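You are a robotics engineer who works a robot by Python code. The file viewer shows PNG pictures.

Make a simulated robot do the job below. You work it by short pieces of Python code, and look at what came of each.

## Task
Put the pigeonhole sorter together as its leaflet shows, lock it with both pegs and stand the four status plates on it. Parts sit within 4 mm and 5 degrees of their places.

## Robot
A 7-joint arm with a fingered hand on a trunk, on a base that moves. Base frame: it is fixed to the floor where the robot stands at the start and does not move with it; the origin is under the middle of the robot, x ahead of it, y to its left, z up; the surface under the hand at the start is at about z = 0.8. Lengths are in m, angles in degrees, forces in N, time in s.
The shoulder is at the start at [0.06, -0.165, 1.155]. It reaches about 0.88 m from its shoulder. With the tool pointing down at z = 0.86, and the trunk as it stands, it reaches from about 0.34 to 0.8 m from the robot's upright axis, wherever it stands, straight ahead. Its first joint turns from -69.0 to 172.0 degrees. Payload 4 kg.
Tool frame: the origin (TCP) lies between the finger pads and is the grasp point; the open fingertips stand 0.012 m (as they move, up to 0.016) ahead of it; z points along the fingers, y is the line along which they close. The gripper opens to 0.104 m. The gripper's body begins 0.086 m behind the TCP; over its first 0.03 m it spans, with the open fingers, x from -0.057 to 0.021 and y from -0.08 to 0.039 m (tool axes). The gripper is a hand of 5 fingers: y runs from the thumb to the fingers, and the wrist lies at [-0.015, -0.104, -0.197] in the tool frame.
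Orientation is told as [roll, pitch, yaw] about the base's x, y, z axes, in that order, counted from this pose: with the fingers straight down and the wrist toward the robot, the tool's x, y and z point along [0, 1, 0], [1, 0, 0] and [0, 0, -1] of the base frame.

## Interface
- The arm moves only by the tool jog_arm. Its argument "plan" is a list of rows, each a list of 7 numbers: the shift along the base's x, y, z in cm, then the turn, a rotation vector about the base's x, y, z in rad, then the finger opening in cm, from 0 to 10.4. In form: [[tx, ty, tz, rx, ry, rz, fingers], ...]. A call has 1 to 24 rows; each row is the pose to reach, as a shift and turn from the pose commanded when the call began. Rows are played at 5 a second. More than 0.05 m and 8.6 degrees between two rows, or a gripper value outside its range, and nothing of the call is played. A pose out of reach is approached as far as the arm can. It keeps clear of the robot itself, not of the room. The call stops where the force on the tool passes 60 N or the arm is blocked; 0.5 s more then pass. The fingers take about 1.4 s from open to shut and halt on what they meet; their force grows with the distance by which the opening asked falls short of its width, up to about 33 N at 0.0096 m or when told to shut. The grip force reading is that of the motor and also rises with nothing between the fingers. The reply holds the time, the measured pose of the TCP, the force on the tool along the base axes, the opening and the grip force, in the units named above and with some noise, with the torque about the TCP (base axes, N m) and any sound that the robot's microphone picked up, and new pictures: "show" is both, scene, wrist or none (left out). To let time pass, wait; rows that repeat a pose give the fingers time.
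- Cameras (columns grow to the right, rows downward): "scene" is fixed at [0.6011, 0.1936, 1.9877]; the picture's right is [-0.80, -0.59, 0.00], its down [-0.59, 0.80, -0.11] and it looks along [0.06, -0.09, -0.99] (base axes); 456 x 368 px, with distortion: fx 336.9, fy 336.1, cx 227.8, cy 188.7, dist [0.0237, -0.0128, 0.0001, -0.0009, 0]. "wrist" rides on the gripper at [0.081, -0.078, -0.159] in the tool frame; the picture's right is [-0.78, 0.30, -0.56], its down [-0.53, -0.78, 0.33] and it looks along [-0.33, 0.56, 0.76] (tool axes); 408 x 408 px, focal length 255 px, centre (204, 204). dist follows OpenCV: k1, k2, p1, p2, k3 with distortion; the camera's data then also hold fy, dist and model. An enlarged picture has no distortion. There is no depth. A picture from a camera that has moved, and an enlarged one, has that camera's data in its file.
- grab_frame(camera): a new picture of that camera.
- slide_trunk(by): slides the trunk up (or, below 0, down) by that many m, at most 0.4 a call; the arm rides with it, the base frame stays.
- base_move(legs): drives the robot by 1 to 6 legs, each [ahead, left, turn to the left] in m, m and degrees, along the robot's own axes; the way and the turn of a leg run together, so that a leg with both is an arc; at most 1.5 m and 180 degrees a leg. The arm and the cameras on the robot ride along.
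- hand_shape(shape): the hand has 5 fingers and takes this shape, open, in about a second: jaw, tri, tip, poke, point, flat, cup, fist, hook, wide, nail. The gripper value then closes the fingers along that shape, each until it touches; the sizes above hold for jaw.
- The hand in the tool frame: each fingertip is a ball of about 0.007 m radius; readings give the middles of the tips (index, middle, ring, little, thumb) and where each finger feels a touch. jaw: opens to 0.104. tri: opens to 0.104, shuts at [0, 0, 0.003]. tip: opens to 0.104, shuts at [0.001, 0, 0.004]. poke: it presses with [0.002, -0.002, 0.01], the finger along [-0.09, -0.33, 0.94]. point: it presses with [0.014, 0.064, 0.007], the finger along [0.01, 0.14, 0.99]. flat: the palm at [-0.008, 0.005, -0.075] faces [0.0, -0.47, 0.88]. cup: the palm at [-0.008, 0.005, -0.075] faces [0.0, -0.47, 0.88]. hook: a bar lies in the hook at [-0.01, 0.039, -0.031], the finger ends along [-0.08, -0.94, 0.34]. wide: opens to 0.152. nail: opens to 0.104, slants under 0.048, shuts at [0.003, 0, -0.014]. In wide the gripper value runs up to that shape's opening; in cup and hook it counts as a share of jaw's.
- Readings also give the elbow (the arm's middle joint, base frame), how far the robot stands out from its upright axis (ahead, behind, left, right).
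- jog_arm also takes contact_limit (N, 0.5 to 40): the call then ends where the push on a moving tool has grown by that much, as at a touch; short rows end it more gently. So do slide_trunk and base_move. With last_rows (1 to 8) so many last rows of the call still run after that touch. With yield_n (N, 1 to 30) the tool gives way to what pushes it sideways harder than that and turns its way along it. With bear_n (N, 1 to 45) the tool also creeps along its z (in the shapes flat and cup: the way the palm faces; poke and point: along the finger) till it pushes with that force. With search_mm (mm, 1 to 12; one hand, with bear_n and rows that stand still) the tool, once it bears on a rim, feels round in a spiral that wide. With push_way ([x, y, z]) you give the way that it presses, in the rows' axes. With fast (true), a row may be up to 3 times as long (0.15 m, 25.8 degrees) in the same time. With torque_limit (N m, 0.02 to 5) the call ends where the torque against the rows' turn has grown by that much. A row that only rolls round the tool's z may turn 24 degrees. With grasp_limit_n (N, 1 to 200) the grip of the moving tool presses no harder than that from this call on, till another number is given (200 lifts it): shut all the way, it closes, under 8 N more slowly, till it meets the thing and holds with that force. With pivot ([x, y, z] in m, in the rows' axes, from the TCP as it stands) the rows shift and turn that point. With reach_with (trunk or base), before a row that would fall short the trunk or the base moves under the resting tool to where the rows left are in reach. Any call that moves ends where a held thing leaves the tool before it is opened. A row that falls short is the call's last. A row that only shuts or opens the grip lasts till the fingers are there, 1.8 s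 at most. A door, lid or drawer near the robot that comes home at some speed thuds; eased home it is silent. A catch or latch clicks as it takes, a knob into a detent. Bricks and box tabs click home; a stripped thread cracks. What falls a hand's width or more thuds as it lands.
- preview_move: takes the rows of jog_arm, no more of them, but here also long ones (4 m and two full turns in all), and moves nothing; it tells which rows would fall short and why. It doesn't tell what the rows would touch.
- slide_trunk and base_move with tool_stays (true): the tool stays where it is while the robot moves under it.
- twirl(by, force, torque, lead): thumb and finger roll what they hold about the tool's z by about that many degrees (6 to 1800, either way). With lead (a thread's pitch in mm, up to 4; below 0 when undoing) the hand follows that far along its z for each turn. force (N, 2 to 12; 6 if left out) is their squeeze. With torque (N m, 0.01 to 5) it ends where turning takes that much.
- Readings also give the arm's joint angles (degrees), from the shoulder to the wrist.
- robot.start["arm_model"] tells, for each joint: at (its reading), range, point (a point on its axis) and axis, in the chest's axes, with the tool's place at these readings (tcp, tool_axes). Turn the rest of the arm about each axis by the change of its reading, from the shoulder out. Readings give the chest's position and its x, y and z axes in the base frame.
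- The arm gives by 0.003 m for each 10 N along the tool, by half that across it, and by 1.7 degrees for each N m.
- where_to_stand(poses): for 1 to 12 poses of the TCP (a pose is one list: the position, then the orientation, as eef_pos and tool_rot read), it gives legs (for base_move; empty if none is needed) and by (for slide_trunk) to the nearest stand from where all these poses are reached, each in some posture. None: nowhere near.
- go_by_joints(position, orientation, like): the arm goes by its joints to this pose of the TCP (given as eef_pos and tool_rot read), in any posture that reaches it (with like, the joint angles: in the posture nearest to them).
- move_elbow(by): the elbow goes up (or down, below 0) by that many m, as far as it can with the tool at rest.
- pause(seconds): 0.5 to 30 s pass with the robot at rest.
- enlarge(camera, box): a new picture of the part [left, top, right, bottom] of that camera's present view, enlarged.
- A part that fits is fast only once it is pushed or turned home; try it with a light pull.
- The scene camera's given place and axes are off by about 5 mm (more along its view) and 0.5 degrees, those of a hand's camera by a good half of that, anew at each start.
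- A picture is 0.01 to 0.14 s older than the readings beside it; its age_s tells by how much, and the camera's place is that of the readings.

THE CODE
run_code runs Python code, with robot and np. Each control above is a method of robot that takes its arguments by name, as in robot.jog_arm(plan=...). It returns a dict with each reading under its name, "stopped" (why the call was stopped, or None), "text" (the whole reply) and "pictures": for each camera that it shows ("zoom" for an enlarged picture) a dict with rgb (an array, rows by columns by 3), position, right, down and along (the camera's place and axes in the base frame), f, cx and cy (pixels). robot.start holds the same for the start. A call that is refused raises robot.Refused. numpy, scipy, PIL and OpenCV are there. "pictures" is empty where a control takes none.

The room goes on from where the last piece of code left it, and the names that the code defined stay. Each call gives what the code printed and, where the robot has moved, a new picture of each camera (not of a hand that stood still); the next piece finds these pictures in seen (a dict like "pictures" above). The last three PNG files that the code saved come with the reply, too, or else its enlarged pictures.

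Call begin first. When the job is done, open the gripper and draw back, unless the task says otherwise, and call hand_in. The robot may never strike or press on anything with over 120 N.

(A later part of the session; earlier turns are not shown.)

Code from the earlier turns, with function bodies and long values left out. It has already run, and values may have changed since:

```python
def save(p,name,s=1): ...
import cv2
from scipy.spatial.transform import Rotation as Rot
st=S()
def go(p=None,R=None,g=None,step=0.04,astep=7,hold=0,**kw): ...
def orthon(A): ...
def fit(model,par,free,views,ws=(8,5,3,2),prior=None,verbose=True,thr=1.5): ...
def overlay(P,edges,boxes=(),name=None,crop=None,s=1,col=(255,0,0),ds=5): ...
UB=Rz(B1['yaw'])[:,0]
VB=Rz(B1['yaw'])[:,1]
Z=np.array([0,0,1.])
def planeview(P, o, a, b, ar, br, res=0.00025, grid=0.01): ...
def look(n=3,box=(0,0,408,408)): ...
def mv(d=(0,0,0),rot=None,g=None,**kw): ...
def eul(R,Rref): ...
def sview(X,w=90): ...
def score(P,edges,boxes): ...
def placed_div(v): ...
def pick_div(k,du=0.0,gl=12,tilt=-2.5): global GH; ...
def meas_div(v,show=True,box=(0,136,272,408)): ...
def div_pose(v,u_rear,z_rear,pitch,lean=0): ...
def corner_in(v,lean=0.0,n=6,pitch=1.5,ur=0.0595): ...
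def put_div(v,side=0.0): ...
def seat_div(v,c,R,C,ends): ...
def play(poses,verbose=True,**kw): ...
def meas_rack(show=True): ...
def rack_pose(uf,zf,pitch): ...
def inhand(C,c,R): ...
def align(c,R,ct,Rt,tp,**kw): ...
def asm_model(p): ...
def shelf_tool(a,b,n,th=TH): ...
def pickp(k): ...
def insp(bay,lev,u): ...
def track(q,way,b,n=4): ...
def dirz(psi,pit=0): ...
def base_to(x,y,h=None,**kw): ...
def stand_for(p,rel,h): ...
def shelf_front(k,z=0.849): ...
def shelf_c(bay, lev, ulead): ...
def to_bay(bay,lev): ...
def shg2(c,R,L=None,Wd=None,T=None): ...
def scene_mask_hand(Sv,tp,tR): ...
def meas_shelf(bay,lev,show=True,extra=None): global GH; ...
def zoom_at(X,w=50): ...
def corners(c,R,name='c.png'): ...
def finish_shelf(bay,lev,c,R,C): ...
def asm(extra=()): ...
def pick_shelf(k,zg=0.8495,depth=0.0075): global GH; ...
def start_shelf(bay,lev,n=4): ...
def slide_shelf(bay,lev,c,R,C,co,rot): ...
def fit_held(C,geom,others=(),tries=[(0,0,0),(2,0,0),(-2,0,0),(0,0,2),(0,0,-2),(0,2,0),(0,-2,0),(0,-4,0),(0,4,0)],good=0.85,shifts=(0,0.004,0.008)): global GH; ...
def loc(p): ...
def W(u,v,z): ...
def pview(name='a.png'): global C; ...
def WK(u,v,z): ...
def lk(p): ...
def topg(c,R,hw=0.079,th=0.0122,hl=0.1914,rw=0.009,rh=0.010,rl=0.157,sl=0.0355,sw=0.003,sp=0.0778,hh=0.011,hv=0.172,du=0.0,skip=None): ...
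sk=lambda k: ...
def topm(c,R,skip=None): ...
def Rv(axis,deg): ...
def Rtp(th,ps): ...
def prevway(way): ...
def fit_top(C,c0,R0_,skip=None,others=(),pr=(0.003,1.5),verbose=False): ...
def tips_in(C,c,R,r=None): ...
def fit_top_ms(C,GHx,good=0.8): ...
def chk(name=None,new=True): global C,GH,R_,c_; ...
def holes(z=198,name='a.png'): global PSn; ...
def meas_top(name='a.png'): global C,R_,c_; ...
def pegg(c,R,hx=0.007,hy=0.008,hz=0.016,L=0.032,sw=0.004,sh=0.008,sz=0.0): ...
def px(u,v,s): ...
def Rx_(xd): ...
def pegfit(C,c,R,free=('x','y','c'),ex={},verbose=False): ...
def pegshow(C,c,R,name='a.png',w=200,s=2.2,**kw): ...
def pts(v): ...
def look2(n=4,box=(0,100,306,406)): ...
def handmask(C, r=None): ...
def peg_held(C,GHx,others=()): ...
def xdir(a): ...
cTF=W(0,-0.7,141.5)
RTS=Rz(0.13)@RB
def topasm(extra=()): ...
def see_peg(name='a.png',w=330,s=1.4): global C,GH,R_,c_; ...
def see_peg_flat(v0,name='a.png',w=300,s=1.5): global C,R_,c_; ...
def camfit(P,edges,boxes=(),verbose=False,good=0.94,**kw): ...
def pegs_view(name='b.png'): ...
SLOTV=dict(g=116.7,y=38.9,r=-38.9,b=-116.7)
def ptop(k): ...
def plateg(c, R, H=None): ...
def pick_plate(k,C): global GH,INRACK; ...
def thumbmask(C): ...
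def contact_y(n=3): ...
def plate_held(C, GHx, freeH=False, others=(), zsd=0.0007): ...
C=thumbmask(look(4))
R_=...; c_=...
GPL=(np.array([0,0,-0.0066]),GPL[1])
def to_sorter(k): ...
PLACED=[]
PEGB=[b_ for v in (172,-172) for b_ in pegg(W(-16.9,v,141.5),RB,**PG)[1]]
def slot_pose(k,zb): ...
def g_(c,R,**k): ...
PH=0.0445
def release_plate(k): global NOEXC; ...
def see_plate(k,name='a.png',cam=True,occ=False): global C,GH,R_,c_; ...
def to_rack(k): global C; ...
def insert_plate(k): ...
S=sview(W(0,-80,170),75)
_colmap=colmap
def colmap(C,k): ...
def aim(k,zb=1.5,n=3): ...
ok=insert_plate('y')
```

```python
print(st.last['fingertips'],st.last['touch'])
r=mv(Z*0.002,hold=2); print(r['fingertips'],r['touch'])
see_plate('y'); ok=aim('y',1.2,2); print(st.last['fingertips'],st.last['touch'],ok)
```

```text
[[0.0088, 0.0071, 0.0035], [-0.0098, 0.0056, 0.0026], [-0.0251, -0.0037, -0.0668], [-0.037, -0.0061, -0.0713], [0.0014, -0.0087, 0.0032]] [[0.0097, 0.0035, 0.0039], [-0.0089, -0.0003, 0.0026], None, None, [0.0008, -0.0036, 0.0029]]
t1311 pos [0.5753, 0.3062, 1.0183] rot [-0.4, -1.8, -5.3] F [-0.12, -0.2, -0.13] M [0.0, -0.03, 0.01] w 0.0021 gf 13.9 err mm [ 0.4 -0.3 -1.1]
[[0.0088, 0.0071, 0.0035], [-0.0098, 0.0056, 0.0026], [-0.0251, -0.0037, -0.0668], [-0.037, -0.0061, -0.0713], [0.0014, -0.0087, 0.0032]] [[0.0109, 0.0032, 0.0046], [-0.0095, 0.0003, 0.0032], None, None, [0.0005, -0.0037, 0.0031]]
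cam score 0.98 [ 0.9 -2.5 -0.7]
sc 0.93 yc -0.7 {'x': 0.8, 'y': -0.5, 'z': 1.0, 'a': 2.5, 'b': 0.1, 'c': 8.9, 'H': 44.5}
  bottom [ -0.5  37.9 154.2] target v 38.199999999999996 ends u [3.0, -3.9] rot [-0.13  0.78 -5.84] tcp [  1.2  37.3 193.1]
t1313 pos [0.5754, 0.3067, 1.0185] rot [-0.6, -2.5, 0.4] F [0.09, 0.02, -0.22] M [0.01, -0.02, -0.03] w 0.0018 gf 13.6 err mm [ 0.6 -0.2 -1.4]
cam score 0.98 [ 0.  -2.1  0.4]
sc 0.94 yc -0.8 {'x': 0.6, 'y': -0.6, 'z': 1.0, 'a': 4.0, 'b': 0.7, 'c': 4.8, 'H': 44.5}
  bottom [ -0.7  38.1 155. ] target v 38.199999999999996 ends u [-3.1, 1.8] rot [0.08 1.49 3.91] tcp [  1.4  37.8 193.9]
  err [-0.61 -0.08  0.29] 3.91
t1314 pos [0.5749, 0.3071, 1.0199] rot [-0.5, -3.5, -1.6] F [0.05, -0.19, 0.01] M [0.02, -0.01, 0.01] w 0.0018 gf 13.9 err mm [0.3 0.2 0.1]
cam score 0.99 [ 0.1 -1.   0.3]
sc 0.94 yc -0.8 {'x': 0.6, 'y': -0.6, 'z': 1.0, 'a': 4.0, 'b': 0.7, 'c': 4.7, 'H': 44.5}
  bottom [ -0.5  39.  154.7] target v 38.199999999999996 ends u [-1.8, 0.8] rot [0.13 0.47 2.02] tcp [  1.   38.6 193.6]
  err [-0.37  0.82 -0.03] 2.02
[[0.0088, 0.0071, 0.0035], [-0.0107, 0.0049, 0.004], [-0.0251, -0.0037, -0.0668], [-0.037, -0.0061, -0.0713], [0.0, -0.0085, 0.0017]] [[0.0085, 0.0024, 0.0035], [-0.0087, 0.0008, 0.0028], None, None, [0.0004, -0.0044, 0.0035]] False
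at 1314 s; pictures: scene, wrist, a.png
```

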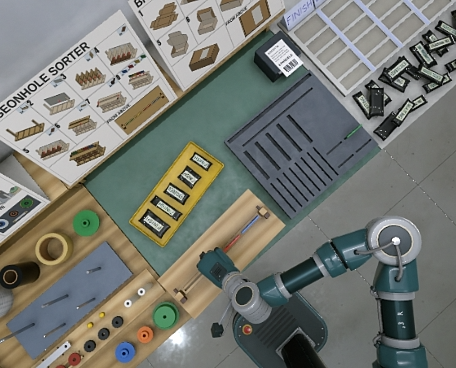

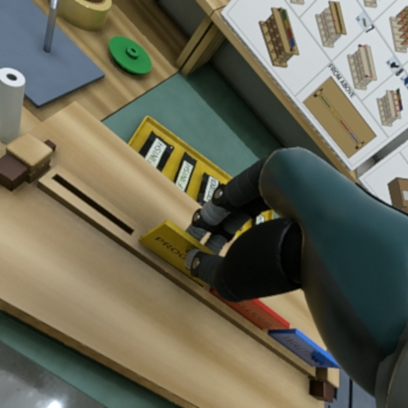

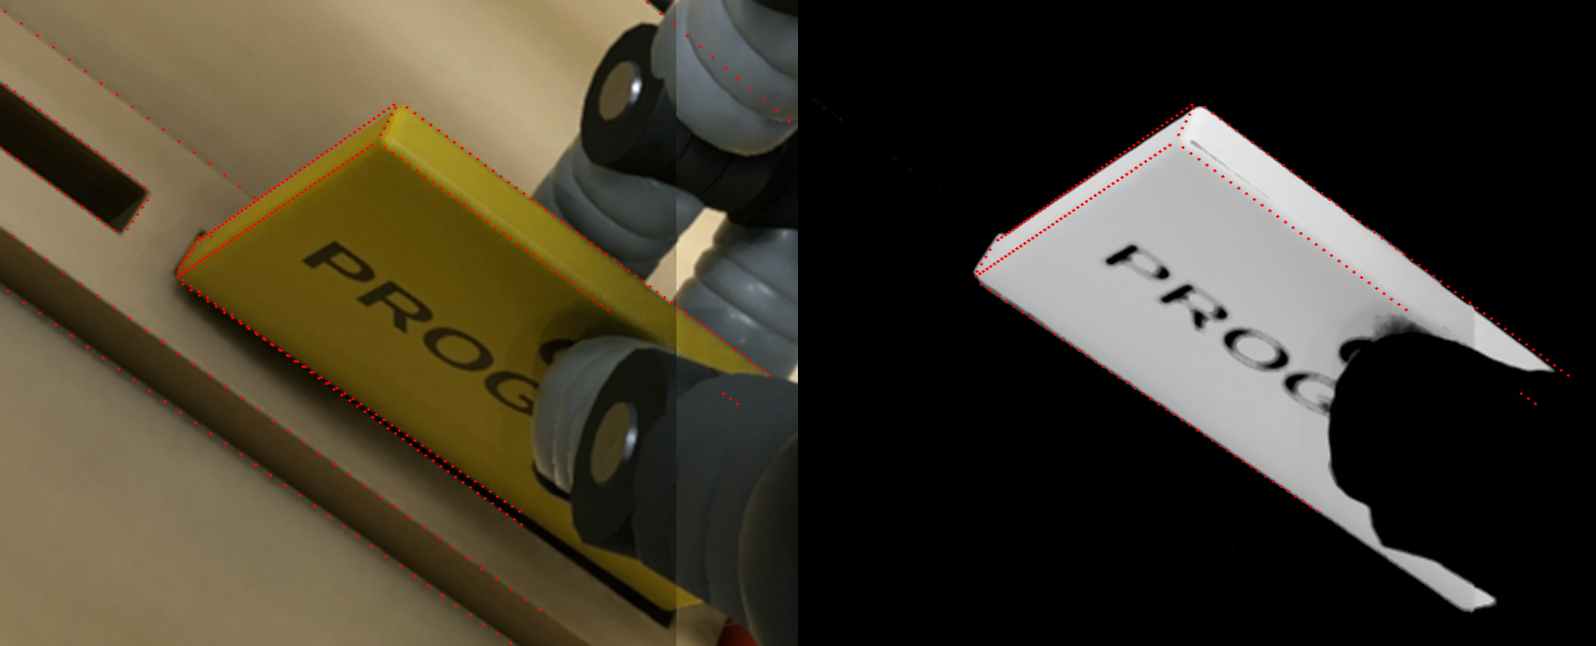

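```python
for tr in range(3):
    ok=aim('y',1.2,1) or aim('y',1.2,2)
    if not ok: continue
    z0=loc(C['tp'])[2]
    r=mv(-Z*0.018,step=0.002,contact_limit=2); print(r['stopped'])
    see_plate('y',occ=True); dz=z0-loc(C['tp'])[2]; print('went down',dz)
    if dz>4: break
    r=mv(Z*0.002); see_plate('y')
```

```text
t1314 pos [0.5742, 0.3079, 1.0193] rot [-1.0, -3.8, -3.8] F [0.27, -0.16, -0.27] M [-0.01, -0.02, 0.01] w 0.0018 gf 14.7 err mm [-0.3  1.8 -0.5]
cam score 0.97 [ 0.  -0.6 -0.6]
sc 0.94 yc -1.0 {'x': 0.1, 'y': -0.7, 'z': 1.1, 'a': 4.4, 'b': 1.9, 'c': 2.2, 'H': 44.5}
  bottom [ -1.7  38.4 154.7] target v 38.199999999999996 ends u [-3.1, -0.2] rot [1.02 0.76 2.28] tcp [  0.1  37.9 193.8]
  err [-1.59  0.17  0.02] 2.28
t1315 pos [0.5748, 0.3077, 1.0189] rot [-1.9, -4.8, -6.2] F [0.19, -0.28, -0.81] M [0.01, -0.01, 0.01] w 0.0018 gf 13.8 err mm [-0.8  1.3 -0.9]
cam score 0.98 [0.3 0.1 0.9]
sc 0.94 yc -1.0 {'x': -0.1, 'y': -0.7, 'z': 1.1, 'a': 4.3, 'b': 2.2, 'c': 1.0, 'H': 44.5}
  bottom [ -0.1  38.4 155.3] target v 38.199999999999996 ends u [-0.9, 0.7] rot [ 0.39 -0.28  1.19] tcp [  1.   38.4 194.4]
  err [0.02 0.19 0.6 ] 1.19
t1316 pos [0.5744, 0.3077, 1.0185] rot [-2.2, -4.3, -6.5] F [0.44, 0.22, 0.36] M [0.0, -0.01, -0.03] w 0.0018 gf 14.2 err mm [-1.3  1.2 -0.9]
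cam score 0.99 [ 1.3 -1.   0.7]
sc 0.92 yc -1.3 {'x': -0.0, 'y': -0.6, 'z': 0.9, 'a': 4.3, 'b': 2.3, 'c': 1.2, 'H': 44.5}
  bottom [ -1.1  38.1 154.2] target v 38.199999999999996 ends u [-1.5, -0.7] rot [0.15 0.1  0.47] tcp [  0.5  38.2 193.1]
  err [-1.   -0.12 -0.54] 0.47
t1317 pos [0.5755, 0.3083, 1.0189] rot [-2.5, -4.6, -7.0] F [0.21, 0.11, -0.14] M [-0.02, 0.0, 0.0] w 0.0013 gf 13.3 err mm [-1.2  1.8 -1.1]
cam score 0.99 [ 0.6 -1.2 -0.2]
sc 0.93 yc -1.3 {'x': 0.0, 'y': -0.6, 'z': 1.0, 'a': 3.3, 'b': 2.3, 'c': 0.9, 'H': 44.5}
  bottom [  1.3  37.6 154.9] target v 38.199999999999996 ends u [1.0, 1.5] rot [-0.27 -1.25  0.23] tcp [  2.   37.9 194. ]
  err [ 1.34 -0.65  0.25] 0.23
t1318 pos [0.575, 0.3082, 1.0188] rot [-2.1, -3.5, -7.6] F [-0.24, -0.24, -0.11] M [0.02, -0.01, -0.01] w 0.0011 gf 14.8 err mm [-1.3  1.1 -0.9]
cam score 0.98 [ 1.2 -0.9  0.9]
sc 0.90 yc -1.4 {'x': 0.1, 'y': -0.5, 'z': 0.8, 'a': 2.9, 'b': 3.0, 'c': -0.3, 'H': 44.5}
  bottom [  0.   38.3 155.1] target v 38.199999999999996 ends u [-0.7, 0.8] rot [ 0.9  -0.48  1.08] tcp [  1.5  37.8 193.9]
  err [0.12 0.08 0.41] 1.08
resync t1319 pos [0.5753, 0.3077, 1.0146] rot [-2.0, -3.5, -7.6] F [0.5, -0.2, 1.0] M [0.02, -0.03, 0.01] w 0.0011 gf 14.0 STOP:stopped in row 5: the force on the tool changed by as much as was asked; the commanded pos ep 0.0129 ea 0.4
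stopped in row 5: the force on the tool changed by as much as was asked; the commanded pose now lies on the row's line, as far along as the tool got
cam score 0.98 [ 0.5 -0.7  0.8]
sc 0.93 yc -1.8 {'x': -0.7, 'y': -0.1, 'z': 0.1, 'a': -1.7, 'b': 2.5, 'c': 2.8, 'H': 44.5}
  bottom [  2.9  37.3 150.9] target v 38.199999999999996 ends u [4.0, 1.8] rot [ 0.57 -5.11 -1.98] tcp [  1.5  37.9 188.9]
went down 5.0
at 1319 s; pictures: scene, wrist, a.png
```

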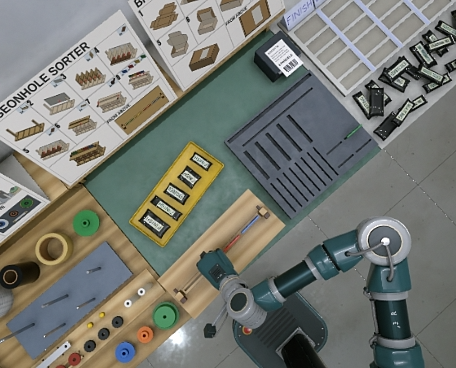

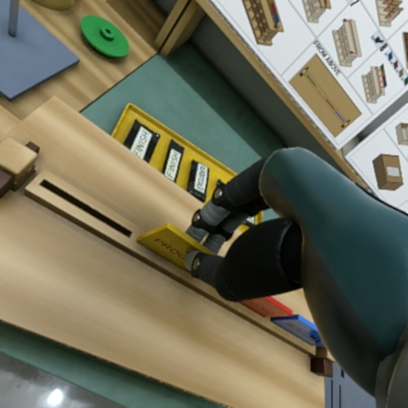

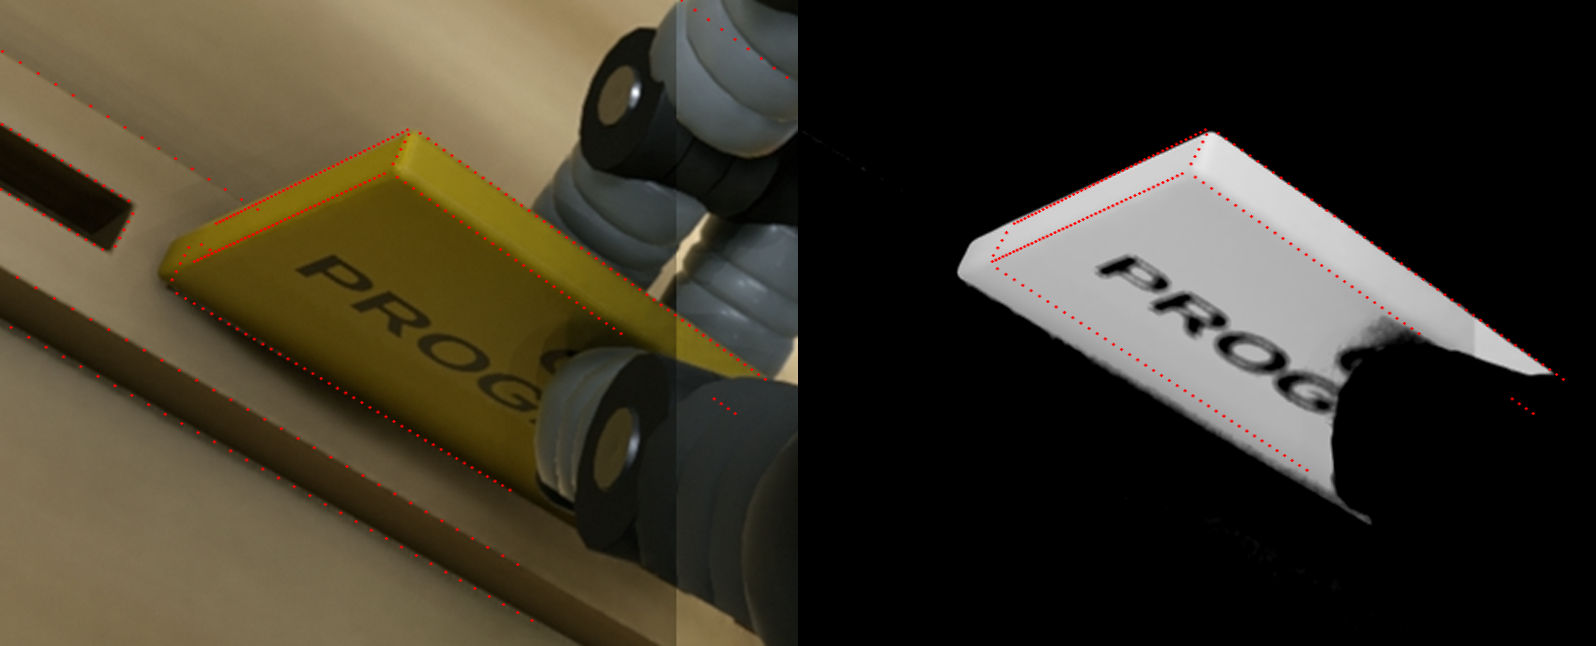

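```python
def plate_free(P,others=()):
    yc,_=contact_y(); best=None; pv=np.array([0,yc,0.0035]); C=P
    def pose(p):
        dR=Rot.from_rotvec(np.radians([p['a'],p['b'],p['c']])).as_matrix()
        ch=pv+np.array([p['x'],p['y'],p['z']])+dR@np.array([0,0,GPL[0][2]-0.0035]); return C['tp']+C['tR']@ch,orthon(C['tR']@dR@GPL[1])
    def mod(p):
        e_,b_=plateg(*pose(p)); return e_,b_+list(others)
    for a0 in (3,0):
      for b0 in (9,6,3,-3):
        p=fit(mod,dict(x=0.,y=0.,z=0.,a=float(a0),b=float(b0),c=0.),list('xyzabc'),[P],ws=(14,8,5,3,2),prior=dict(x=0.0015,y=0.0004,z=0.0007,a=4,b=4,c=3),verbose=False)
        s_=score(P,*mod(p)); print(round(s_,2),{k:round(float(v)*(1000 if k in 'xyzH' else 1),1) for k,v in p.items()})
        if best is None or s_>best[0]+0.01: best=(s_,p)
    return pose(best[1])
P=colmap(C,'y'); c_,R_=plate_free(P); bt=c_-R_[:,2]*PH
print([loc(bt+R_[:,1]*s*0.0347) for s in (1,-1)],eul(R_,RTS))
overlay(C,*plateg(c_,R_),'a.png',crop=(460,820,880,1160),s=2.5);
```

```text
0.88 {'x': 0.2, 'y': -0.1, 'z': 0.3, 'a': 1.8, 'b': 6.1, 'c': -0.3}
0.88 {'x': 0.2, 'y': -0.1, 'z': 0.3, 'a': 1.8, 'b': 6.1, 'c': -0.3}
0.88 {'x': 0.2, 'y': -0.1, 'z': 0.3, 'a': 1.8, 'b': 6.0, 'c': -0.2}
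0.91 {'x': 0.2, 'y': -0.2, 'z': 0.5, 'a': 1.8, 'b': 5.4, 'c': 0.7}
0.88 {'x': 0.2, 'y': -0.1, 'z': 0.3, 'a': 1.8, 'b': 6.1, 'c': -0.3}
0.88 {'x': 0.2, 'y': -0.1, 'z': 0.3, 'a': 1.8, 'b': 6.1, 'c': -0.3}
0.88 {'x': 0.2, 'y': -0.1, 'z': 0.3, 'a': 1.8, 'b': 6.0, 'c': -0.2}
0.88 {'x': 0.3, 'y': -0.1, 'z': 0.3, 'a': 1.8, 'b': 5.4, 'c': 0.2}
[array([  0.5,  74.5, 152.5]), array([  0.8,   5.3, 148.4])] [ 3.37 -1.56  0.09]
at 1319 s; pictures: a.png
```

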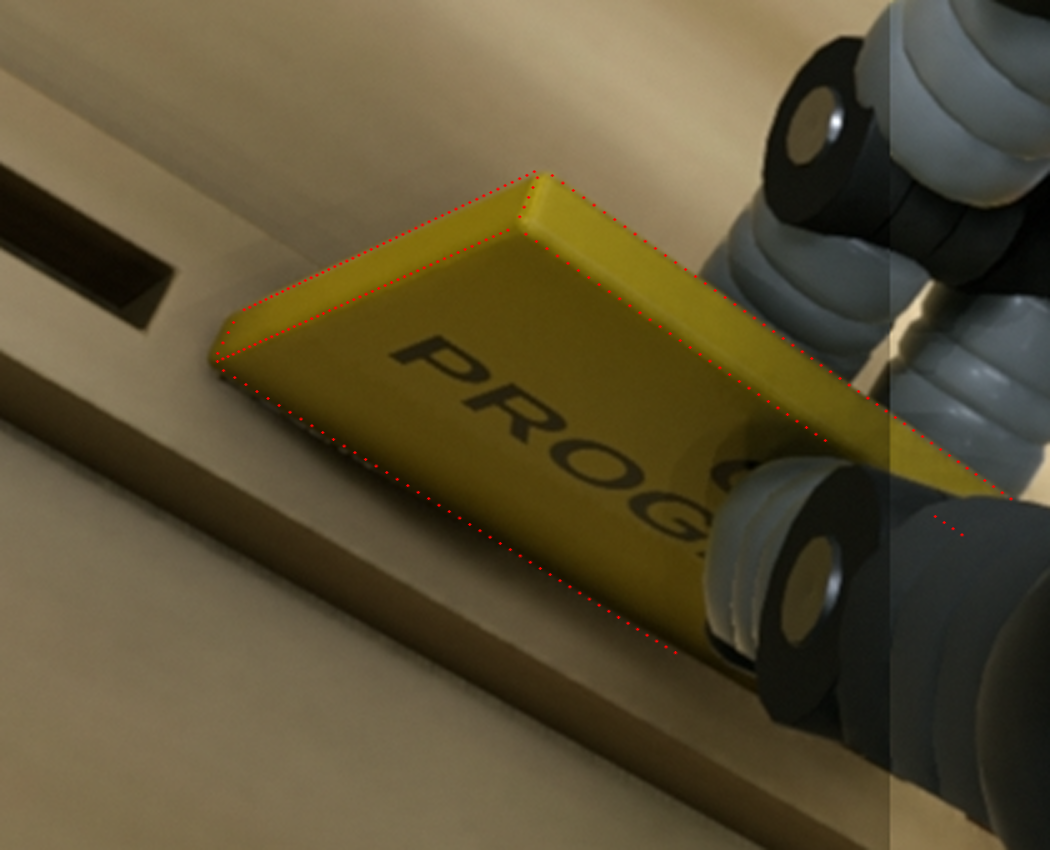

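```python
r=mv(Z*0.0005-VB*0.0022,step=0.001,contact_limit=2,hold=1); print(r['stopped'])
cr=bt-R_[:,1]*0.0347-VB*0.0022+Z*0.0005+(st.p-(C['tp']+Z*0.0005-VB*0.0022)); dR=Rv(UB,-3.5)@Rv(VB,1.2)
r=go(cr+dR@(st.p-cr),dR@st.R,step=0.001,astep=0.7,contact_limit=2.5,hold=1); print(r['stopped'])
C=look(4); C=camfit(C,*topasm(plateg(*slot_pose('y',-5))[1]+PEGB+PLACED),verbose=True); print(loc(C['tp'])); save(C['rgb'][820:1160,460:880],'a.png',2.5)
```

```text
t1320 pos [0.5756, 0.3076, 1.0149] rot [-2.0, -3.5, -7.5] F [0.0, 0.1, 1.3] M [0.04, -0.01, 0.01] w 0.0004 gf 14.1 err mm [ 0.6  2.1 -0.2]
None
t1322 pos [0.5753, 0.3077, 1.0126] rot [-5.5, -2.0, -7.3] F [0.6, 0.6, -1.4] M [0.02, 0.0, 0.02] w 0.0003 gf 13.8 err mm [-0.9 -0.1 -0.4]
None
cam score 0.98 [-1.  -1.6 -0.9]
[  2.4  38.7 186.5]
at 1322 s; pictures: scene, wrist, a.png
```

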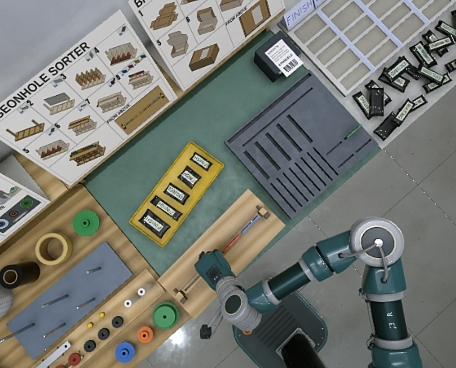

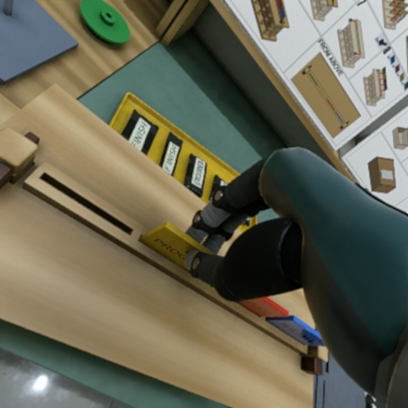

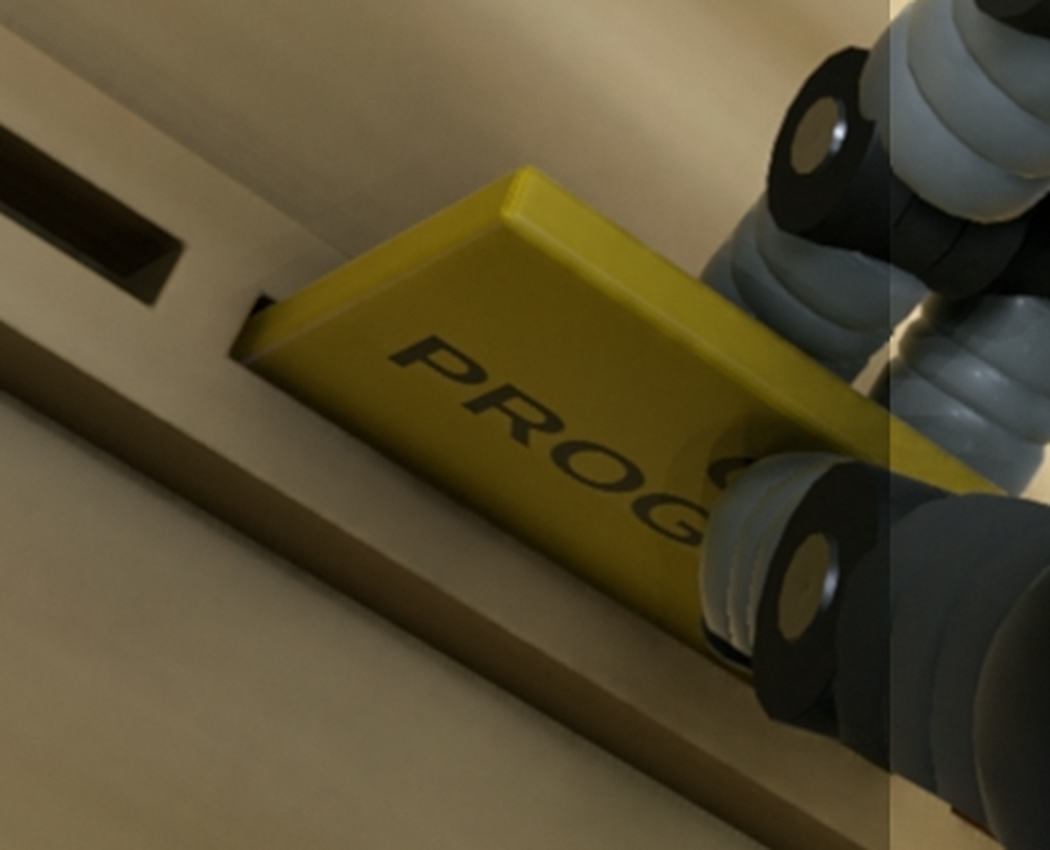

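```python
r=mv(-Z*0.012,step=0.001,contact_limit=2.5); print(r['stopped'])
C=look(4); C=camfit(C,*topasm(plateg(*slot_pose('y',-12))[1]+PEGB+PLACED),verbose=True); print(loc(C['tp'])); overlay(C,*plateg(*slot_pose('y',-12)),'a.png',crop=(460,820,880,1160),s=2.5);
```

```text
resync t1324 pos [0.5751, 0.3074, 1.005] rot [-5.5, -1.8, -7.3] F [0.0, -0.9, 2.0] M [0.02, -0.03, 0.02] w 0.0003 gf 14.1 STOP:stopped in row 10: the force on the tool changed by as much as was asked; the commanded po ep 0.0041 ea 0.2
stopped in row 10: the force on the tool changed by as much as was asked; the commanded pose now lies on the row's line, as far along as the tool got
cam score 0.99 [-0.3 -1.2  0.6]
[  2.5  37.8 179.7]
at 1324 s; pictures: scene, wrist, a.png
```

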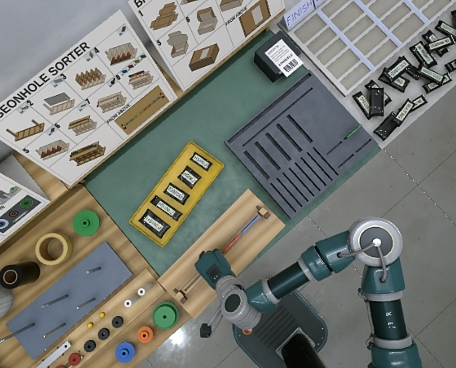

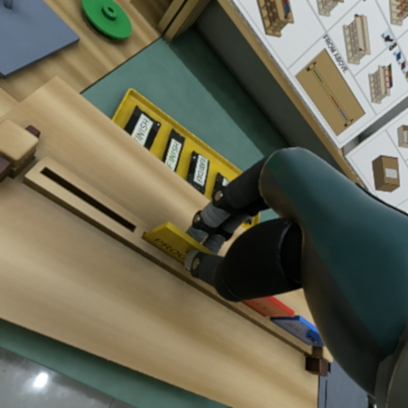

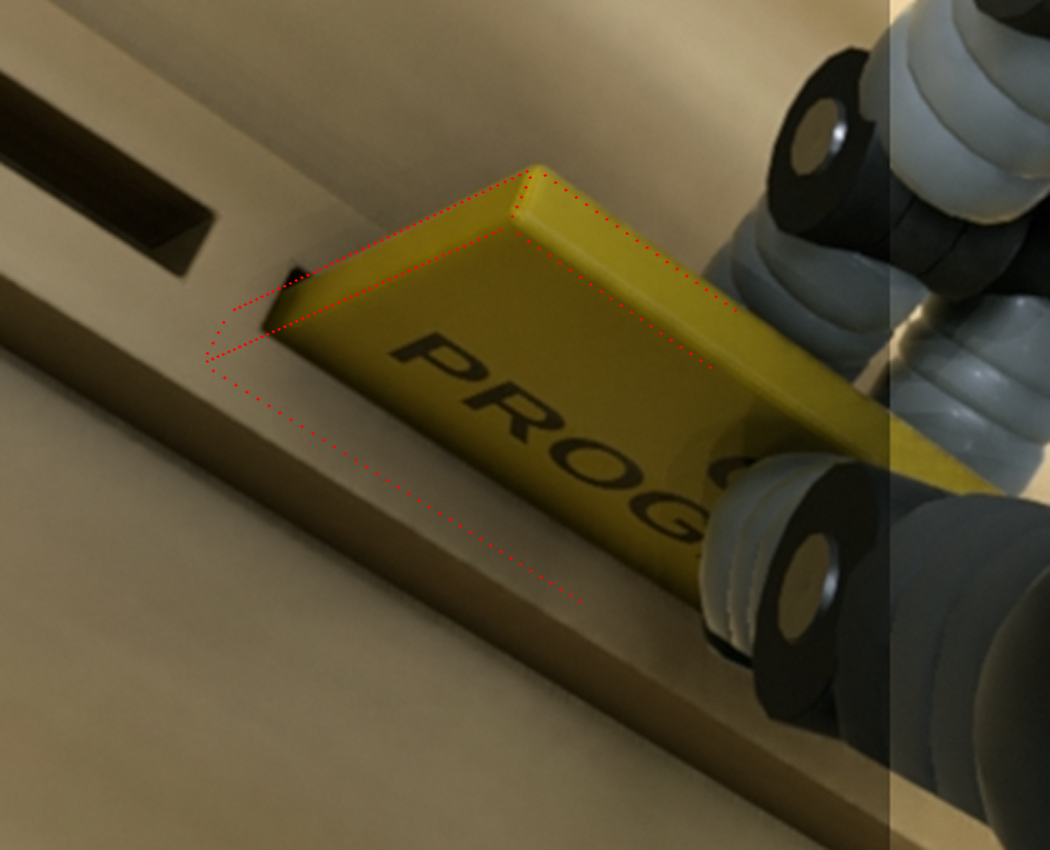

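```python
release_plate('y')
to_rack('g')
S=sview(W(0,-40,170),100); save(planeview(S,W(0,0,186),-VB,-UB,(-0.1,0.2),(-0.03,0.03),res=0.00025,grid=0.01),'b.png')
pick_plate('g',C); GH=GPL
to_sorter('g'); see_plate('g')
```

```text
t1325 pos [0.5746, 0.3079, 1.0054] rot [-5.5, -1.8, -7.3] F [0.7, -0.6, 0.1] M [0.02, -0.04, -0.02] w 0.0003 gf 14.2 err mm [-0.   0.4 -0.1]
t1327 pos [0.5752, 0.3092, 1.0059] rot [-5.6, -1.8, -7.3] F [0.11, -0.02, 0.08] M [-0.02, 0.0, 0.0] w 0.0184 gf 0.0 err mm [0.6 1.7 0.4]
t1328 pos [0.5758, 0.3086, 1.0317] rot [-5.5, -1.8, -7.3] F [-0.3, 0.2, 0.7] M [0.01, -0.02, 0.04] w 0.0185 gf 0.2 err mm [1.2 1.1 1.2]
t1329 pos [0.5769, 0.3077, 1.0756] rot [-0.1, -0.2, -8.4] F [0.8, 0.2, -0.4] M [0.02, 0.03, 0.02] w 0.0185 gf 0.0 err mm [2.3 0.2 0.1]
t1330 pos [0.5763, 0.3072, 1.0904] rot [0.0, 0.0, -13.1] F [0.1, -0.7, -0.5] M [0.02, -0.02, -0.02] w 0.0218 gf 0.1 err mm [ 1.7 -0.3  0.4]
t1334 pos [0.4576, -0.2055, 1.0907] rot [0.0, -0.1, -13.5] F [0.3, -0.1, -0.4] M [-0.01, 0.01, 0.02] w 0.0218 gf 0.1 [-0.0413, -0.0428, -10.0] [98.9, 43.2, -98.8, 121.0, -123.1, 79.9, -94.2] [-0.0386, -0.0471, 1.2803]
t1336 pos [0.4453, -0.3221, 0.9756] rot [0.1, 0.1, -13.0] F [0.6, 0.8, 0.1] M [0.0, 0.02, 0.03] w 0.0218 gf 0.0 err mm [ 0.5 -0.3 -0.7]
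t1337 pos [0.4439, -0.3214, 0.8898] rot [0.1, 0.1, -13.0] F [0.25, 0.02, -0.18] M [-0.02, -0.03, -0.01] w 0.0218 gf 0.1 err mm [-0.9  0.4 -1.5]
[77.7, 55.8, -109.6, 110.6, -149.8, 54.4, -95.3]
n 71 med 0.36 x=0.0009(0.0001) y=-0.0015(0.0002)
sc 0.9333333333333333
t1338 pos [0.4444, -0.3236, 0.8686] rot [-0.2, -0.2, -12.9] F [-0.5, -0.1, 0.2] M [-0.02, 0.0, 0.0] w 0.0187 gf 0.1 err mm [-0.4 -0.4 -0.7]
t1339 pos [0.4435, -0.3226, 0.8469] rot [-0.2, -0.2, -12.9] F [-0.4, -0.1, -0.2] M [0.01, 0.0, 0.0] w 0.0187 gf 0.1 err mm [-1.3  0.6 -0.4]
t1342 pos [0.4435, -0.3228, 0.8469] rot [-0.2, -0.2, -12.9] F [-0.13, 0.03, 0.1] M [-0.02, 0.01, 0.02] w 0.0000 gf 14.0 err mm [-1.3  0.4 -0.4]
[[0.0088, 0.0026, 0.0042], [-0.0086, 0.0017, 0.0043], None, None, [-0.0004, -0.0028, 0.0033]] [-0.13, 0.03, 0.1]
t1343 pos [0.4448, -0.3247, 0.8647] rot [-0.2, -0.2, -12.9] F [0.5, -0.3, -0.7] M [0.04, -0.01, 0.03] w 0.0000 gf 13.7 err mm [ 0.  -1.5  1.4]
t1345 pos [0.4455, -0.3236, 0.8874] rot [-0.2, -0.2, -13.0] F [0.04, 0.13, -0.55] M [0.0, -0.01, 0.04] w 0.0000 gf 13.9 err mm [ 0.7 -0.4 -0.9]
[[0.0087, 0.0015, 0.0042], [-0.0082, 0.0024, 0.0043], None, None, [0.0005, -0.0033, 0.0034]]
t1347 pos [0.4463, -0.3233, 0.9383] rot [-0.2, -0.2, -12.9] F [0.2, 0.0, 0.4] M [0.01, 0.01, 0.0] w 0.0000 gf 14.0 err mm [ 1.5 -0.1 -0. ]
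t1348 pos [0.4587, -0.1995, 1.0895] rot [-0.1, -0.1, -8.6] F [-1.0, -0.6, -0.1] M [0.02, 0.02, 0.0] w 0.0000 gf 13.4 err mm [-1.3  0.5 -0.5]
t1352 pos [0.593, 0.3638, 1.0889] rot [0.1, 0.0, -9.1] F [-0.1, 0.3, -0.5] M [0.0, 0.01, 0.03] w 0.0000 gf 14.3 [0.0921, 0.5214, -10.4] [98.5, 43.7, -98.7, 120.6, -123.1, 76.5, -98.9] [0.0987, 0.5216, 1.2821]
t1354 pos [0.5845, 0.3844, 1.0515] rot [0.2, -0.1, -8.6] F [-0.4, 0.8, 0.6] M [-0.01, -0.02, -0.04] w 0.0000 gf 14.0 err mm [-1.   0.2 -0.1]
t1355 pos [0.5853, 0.3823, 1.028] rot [0.2, 0.0, -8.6] F [0.17, -0.29, -0.12] M [-0.03, 0.01, 0.02] w 0.0000 gf 13.5 err mm [-0.2 -1.9  0.4]
[91.6, 41.0, -102.4, 121.2, -132.9, 75.0, -92.7]
cam score 0.93 [-0.9 -1.9 -0.3]
sc 0.74 yc -0.2 {'x': -0.7, 'y': 0.2, 'z': -0.4, 'a': 2.7, 'b': 1.2, 'c': -0.2, 'H': 44.5}
  bottom [ -1.5 113.8 164.7] target v 116.0 ends u [-1.5, -1.5] rot [ 1.2   2.61 -0.12] tcp [  0.  113.8 202.2]
at 1355 s; pictures: scene, wrist, b.png, a.png
```

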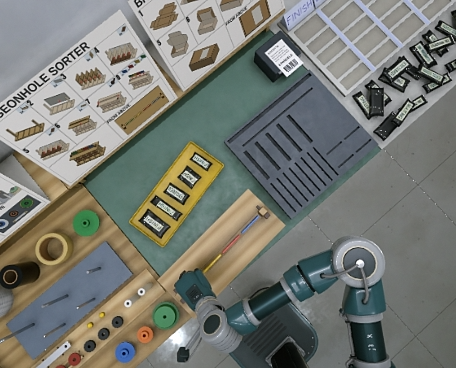

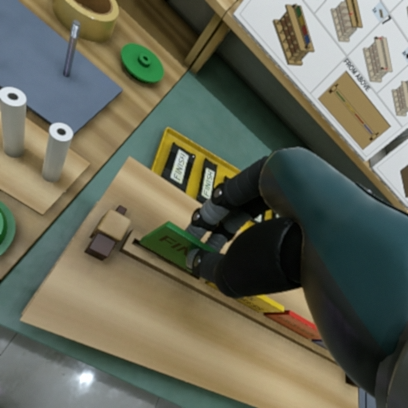

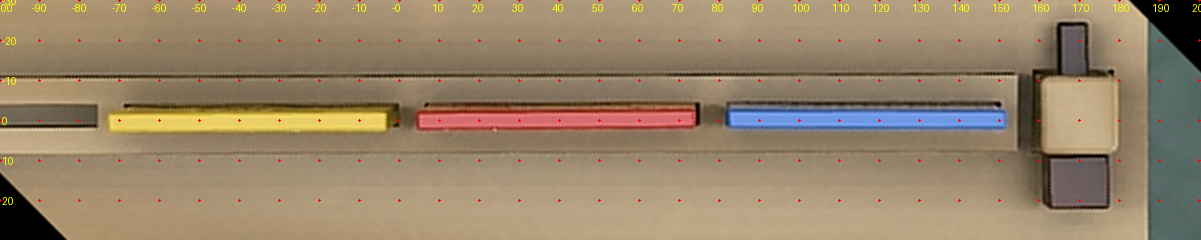

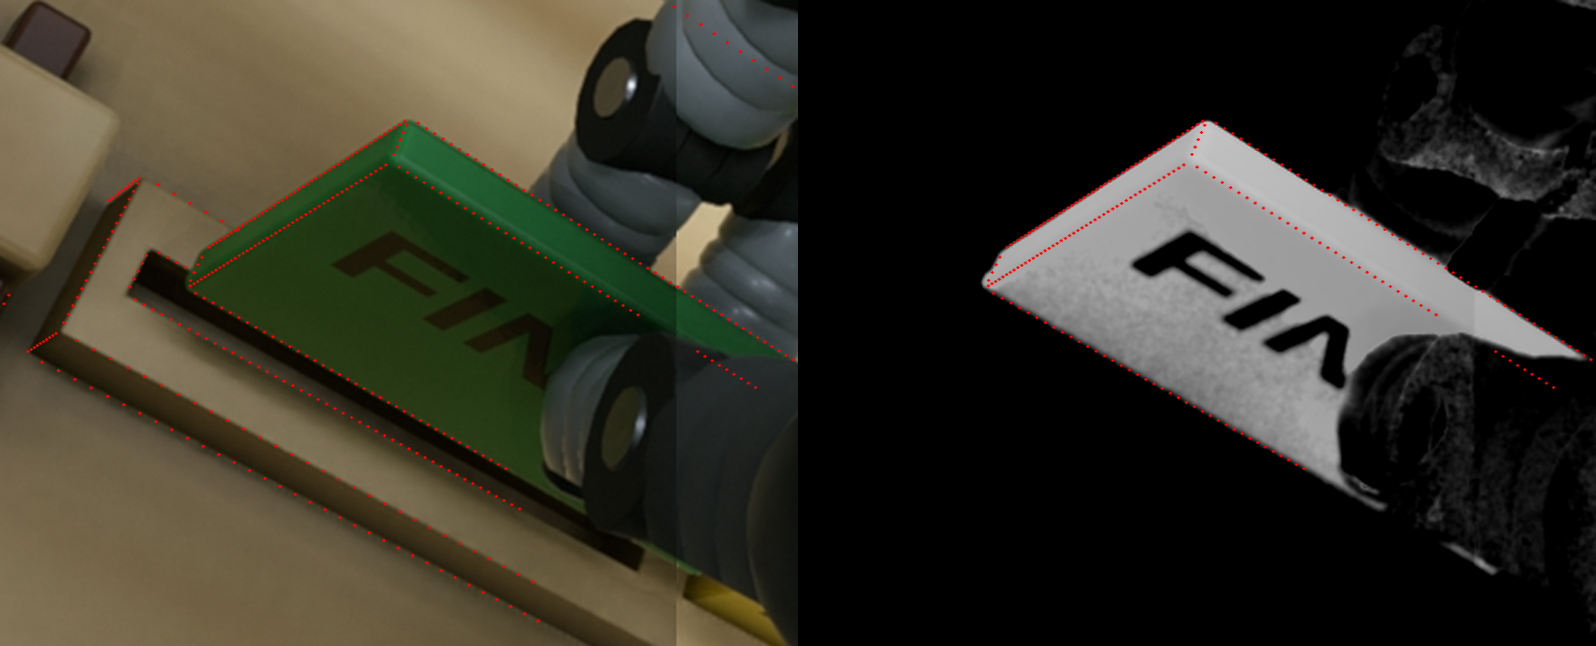

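```python
GPL=(np.array([0,0,-0.0082]),GPL[1]); see_plate('g')
ok=aim('g',1.2,4)
if ok:
    z0=loc(C['tp'])[2]
    r=mv(-Z*0.018,step=0.001,contact_limit=2); print(r['stopped'])
    C=look(4); C=camfit(C,*topasm(plateg(*slot_pose('g',-12))[1]+PEGB+PLACED),verbose=True); print(loc(C['tp']),z0-loc(C['tp'])[2]); overlay(C,*plateg(*slot_pose('g',-12)),'a.png',crop=(460,820,880,1160),s=2.5);
```

```text
cam score 0.97 [-0.9 -1.9 -0.3]
sc 0.74 yc -0.2 {'x': -0.5, 'y': -0.2, 'z': 0.3, 'a': 2.6, 'b': 1.1, 'c': -0.2, 'H': 44.5}
  bottom [ -1.9 114.  165.6] target v 116.0 ends u [-1.9, -1.8] rot [ 1.16  2.52 -0.07] tcp [  0.  113.8 202.2]
t1357 pos [0.5865, 0.3862, 1.0163] rot [-1.4, -2.3, -8.5] F [-0.49, 0.08, -0.23] M [0.0, 0.0, 0.0] w 0.0000 gf 13.7 err mm [ 0.6 -0.7 -0.5]
cam score 0.99 [ 1.  -2.1 -0.6]
sc 0.78 yc -0.2 {'x': 0.2, 'y': -0.3, 'z': 0.4, 'a': 2.5, 'b': 2.7, 'c': -3.3, 'H': 44.5}
  bottom [  0.4 117.7 153.9] target v 116.0 ends u [-1.6, 2.3] rot [1.23 0.16 3.07] tcp [  0.8 117.  190.5]
  err [ 0.63  1.75 -0.83] 3.07
t1358 pos [0.5862, 0.3866, 1.0173] rot [-1.6, -2.6, -10.0] F [0.22, -0.06, -0.02] M [0.03, -0.02, 0.01] w 0.0000 gf 14.1 err mm [0.9 0.2 0. ]
cam score 0.99 [ 0.9 -2.3 -1.8]
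sc 0.79 yc -0.2 {'x': 0.2, 'y': -0.3, 'z': 0.4, 'a': 2.6, 'b': 2.7, 'c': -3.3, 'H': 44.5}
  bottom [  0.4 118.1 154.7] target v 116.0 ends u [-0.6, 1.5] rot [ 0.96 -0.14  1.59] tcp [  0.7 117.4 191.4]
  err [0.68 2.08 0.01] 1.59
t1359 pos [0.5853, 0.3855, 1.0179] rot [-2.3, -2.6, -10.9] F [-0.51, 0.07, -0.56] M [0.0, 0.0, 0.01] w 0.0000 gf 14.1 err mm [ 0.5 -0.   0.6]
cam score 0.99 [ 0.3 -1.8  0.5]
sc 0.85 yc -0.2 {'x': 0.3, 'y': -0.2, 'z': 0.3, 'a': 2.8, 'b': 2.1, 'c': -0.1, 'H': 44.5}
  bottom [ -0.1 116.  155.3] target v 116.0 ends u [1.5, -1.6] rot [-0.26  0.1  -2.68] tcp [  0.2 116.  191.9]
  err [0.17 0.05 0.56] -2.68
t1360 pos [0.5847, 0.3849, 1.0168] rot [-2.3, -2.5, -9.5] F [0.07, 0.04, -0.27] M [-0.04, -0.03, 0.0] w 0.0000 gf 14.1 err mm [ 0.  -0.5 -0.2]
cam score 0.99 [ 0.3 -3.2  0.4]
sc 0.77 yc 0.0 {'x': 0.3, 'y': -0.3, 'z': 0.5, 'a': 2.7, 'b': 2.0, 'c': -0.0, 'H': 44.5}
  bottom [ -0.8 115.6 154.5] target v 116.0 ends u [-0.2, -1.5] rot [-0.3   0.11 -1.19] tcp [ -0.7 115.7 191.3]
  err [-0.58 -0.36 -0.23] -1.19
at 1360 s; pictures: scene, wrist, a.png
```

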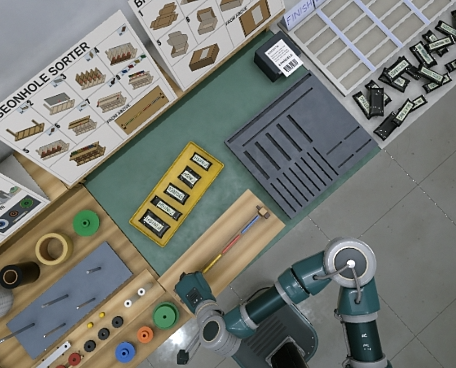

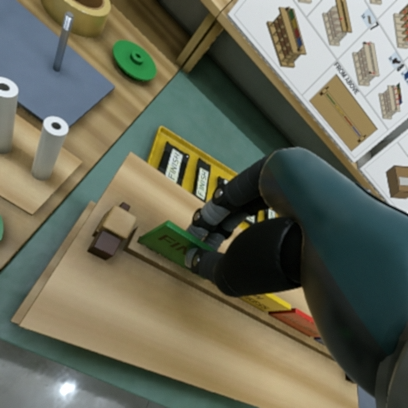

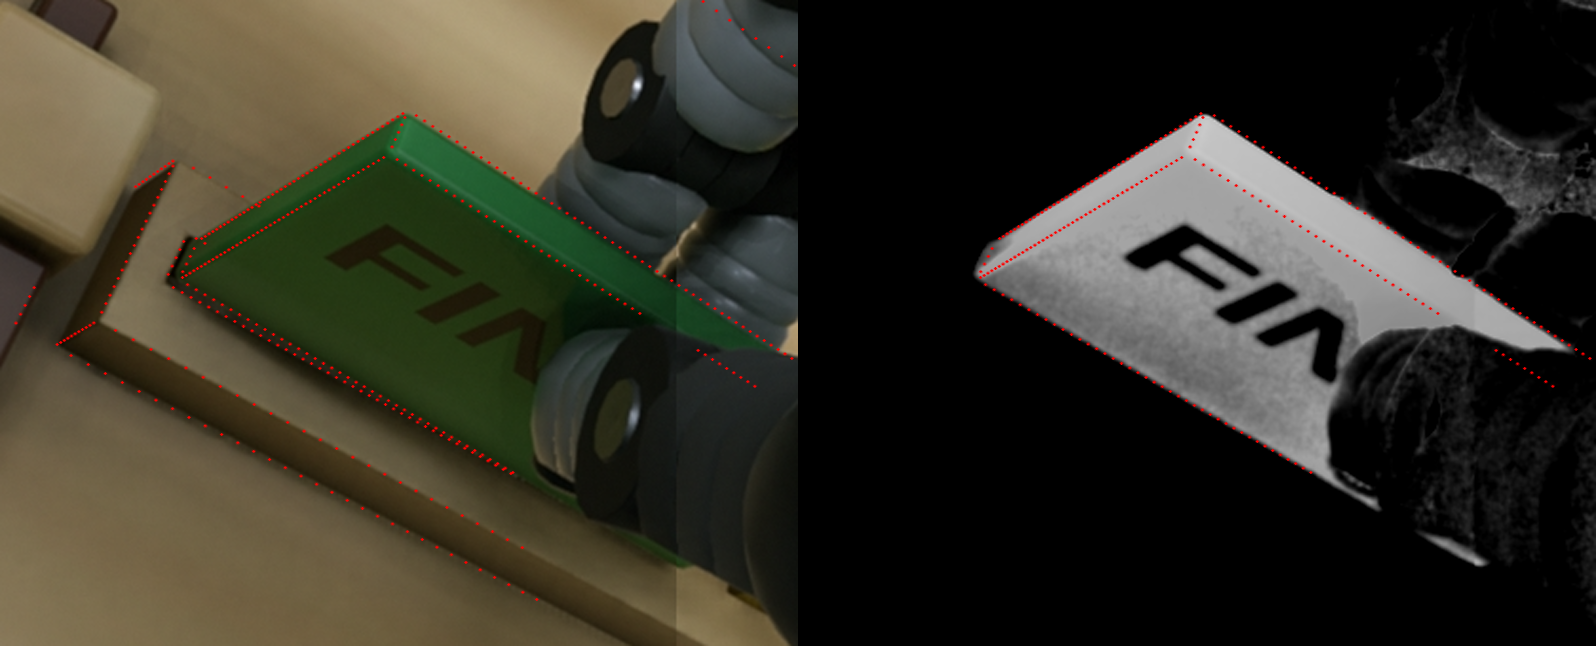

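```python
ok=aim('g',1.0,1) or aim('g',1.0,2)
if ok:
    z0=loc(C['tp'])[2]
    r=mv(-Z*0.018,step=0.001,contact_limit=2); print(r['stopped'])
    C=look(4); C=camfit(C,*topasm(plateg(*slot_pose('g',-12))[1]+PEGB+PLACED),verbose=True); print(loc(C['tp']),z0-loc(C['tp'])[2]); overlay(C,*plateg(*slot_pose('g',-12)),'a.png',crop=(460,820,880,1160),s=2.5);
```

```text
t1360 pos [0.5848, 0.3847, 1.0169] rot [-2.3, -2.5, -8.5] F [0.14, -0.14, -0.4] M [-0.02, 0.01, 0.0] w 0.0000 gf 14.0 err mm [-0.4 -0.8 -0.1]
cam score 0.99 [-0.1 -1.   0.1]
sc 0.77 yc -0.3 {'x': -0.2, 'y': -0.2, 'z': 0.4, 'a': 2.8, 'b': 0.9, 'c': 3.2, 'H': 44.5}
  bottom [ -0.9 114.1 155.3] target v 116.0 ends u [1.1, -2.9] rot [-1.28  0.2  -3.41] tcp [ -0.4 115.2 192. ]
  err [-0.62 -1.85  0.81] -3.41
t1362 pos [0.5846, 0.3867, 1.0154] rot [-0.9, -3.2, -5.0] F [-0.04, 0.19, -0.06] M [0.06, 0.01, 0.01] w 0.0000 gf 14.2 err mm [-1.2  0.2 -0.8]
cam score 0.99 [ 0.4 -0.7  0.1]
sc 0.83 yc -0.3 {'x': 0.0, 'y': -0.2, 'z': 0.4, 'a': 3.2, 'b': -0.1, 'c': 3.2, 'H': 44.5}
  bottom [ -0.5 116.1 153.8] target v 116.0 ends u [-0.6, -0.5] rot [-0.95  0.14 -0.04] tcp [ -0.2 116.7 190.6]
  err [-0.27  0.08 -0.65] -0.04
resync t1366 pos [0.586, 0.3854, 1.0038] rot [-0.9, -3.2, -5.0] F [0.2, -0.4, -0.4] M [0.02, 0.04, 0.03] w 0.0000 gf 14.1 STOP:stopped in row 15: the force on the tool changed by as much as was asked; the commanded po ep 0.0057 ea 0.3
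stopped in row 15: the force on the tool changed by as much as was asked; the commanded pose now lies on the row's line, as far along as the tool got
cam score 0.99 [ 0.5 -2.1  0.5]
[  0.8 116.2 177.8] 12.799999999999983
at 1366 s; pictures: scene, wrist, a.png
```

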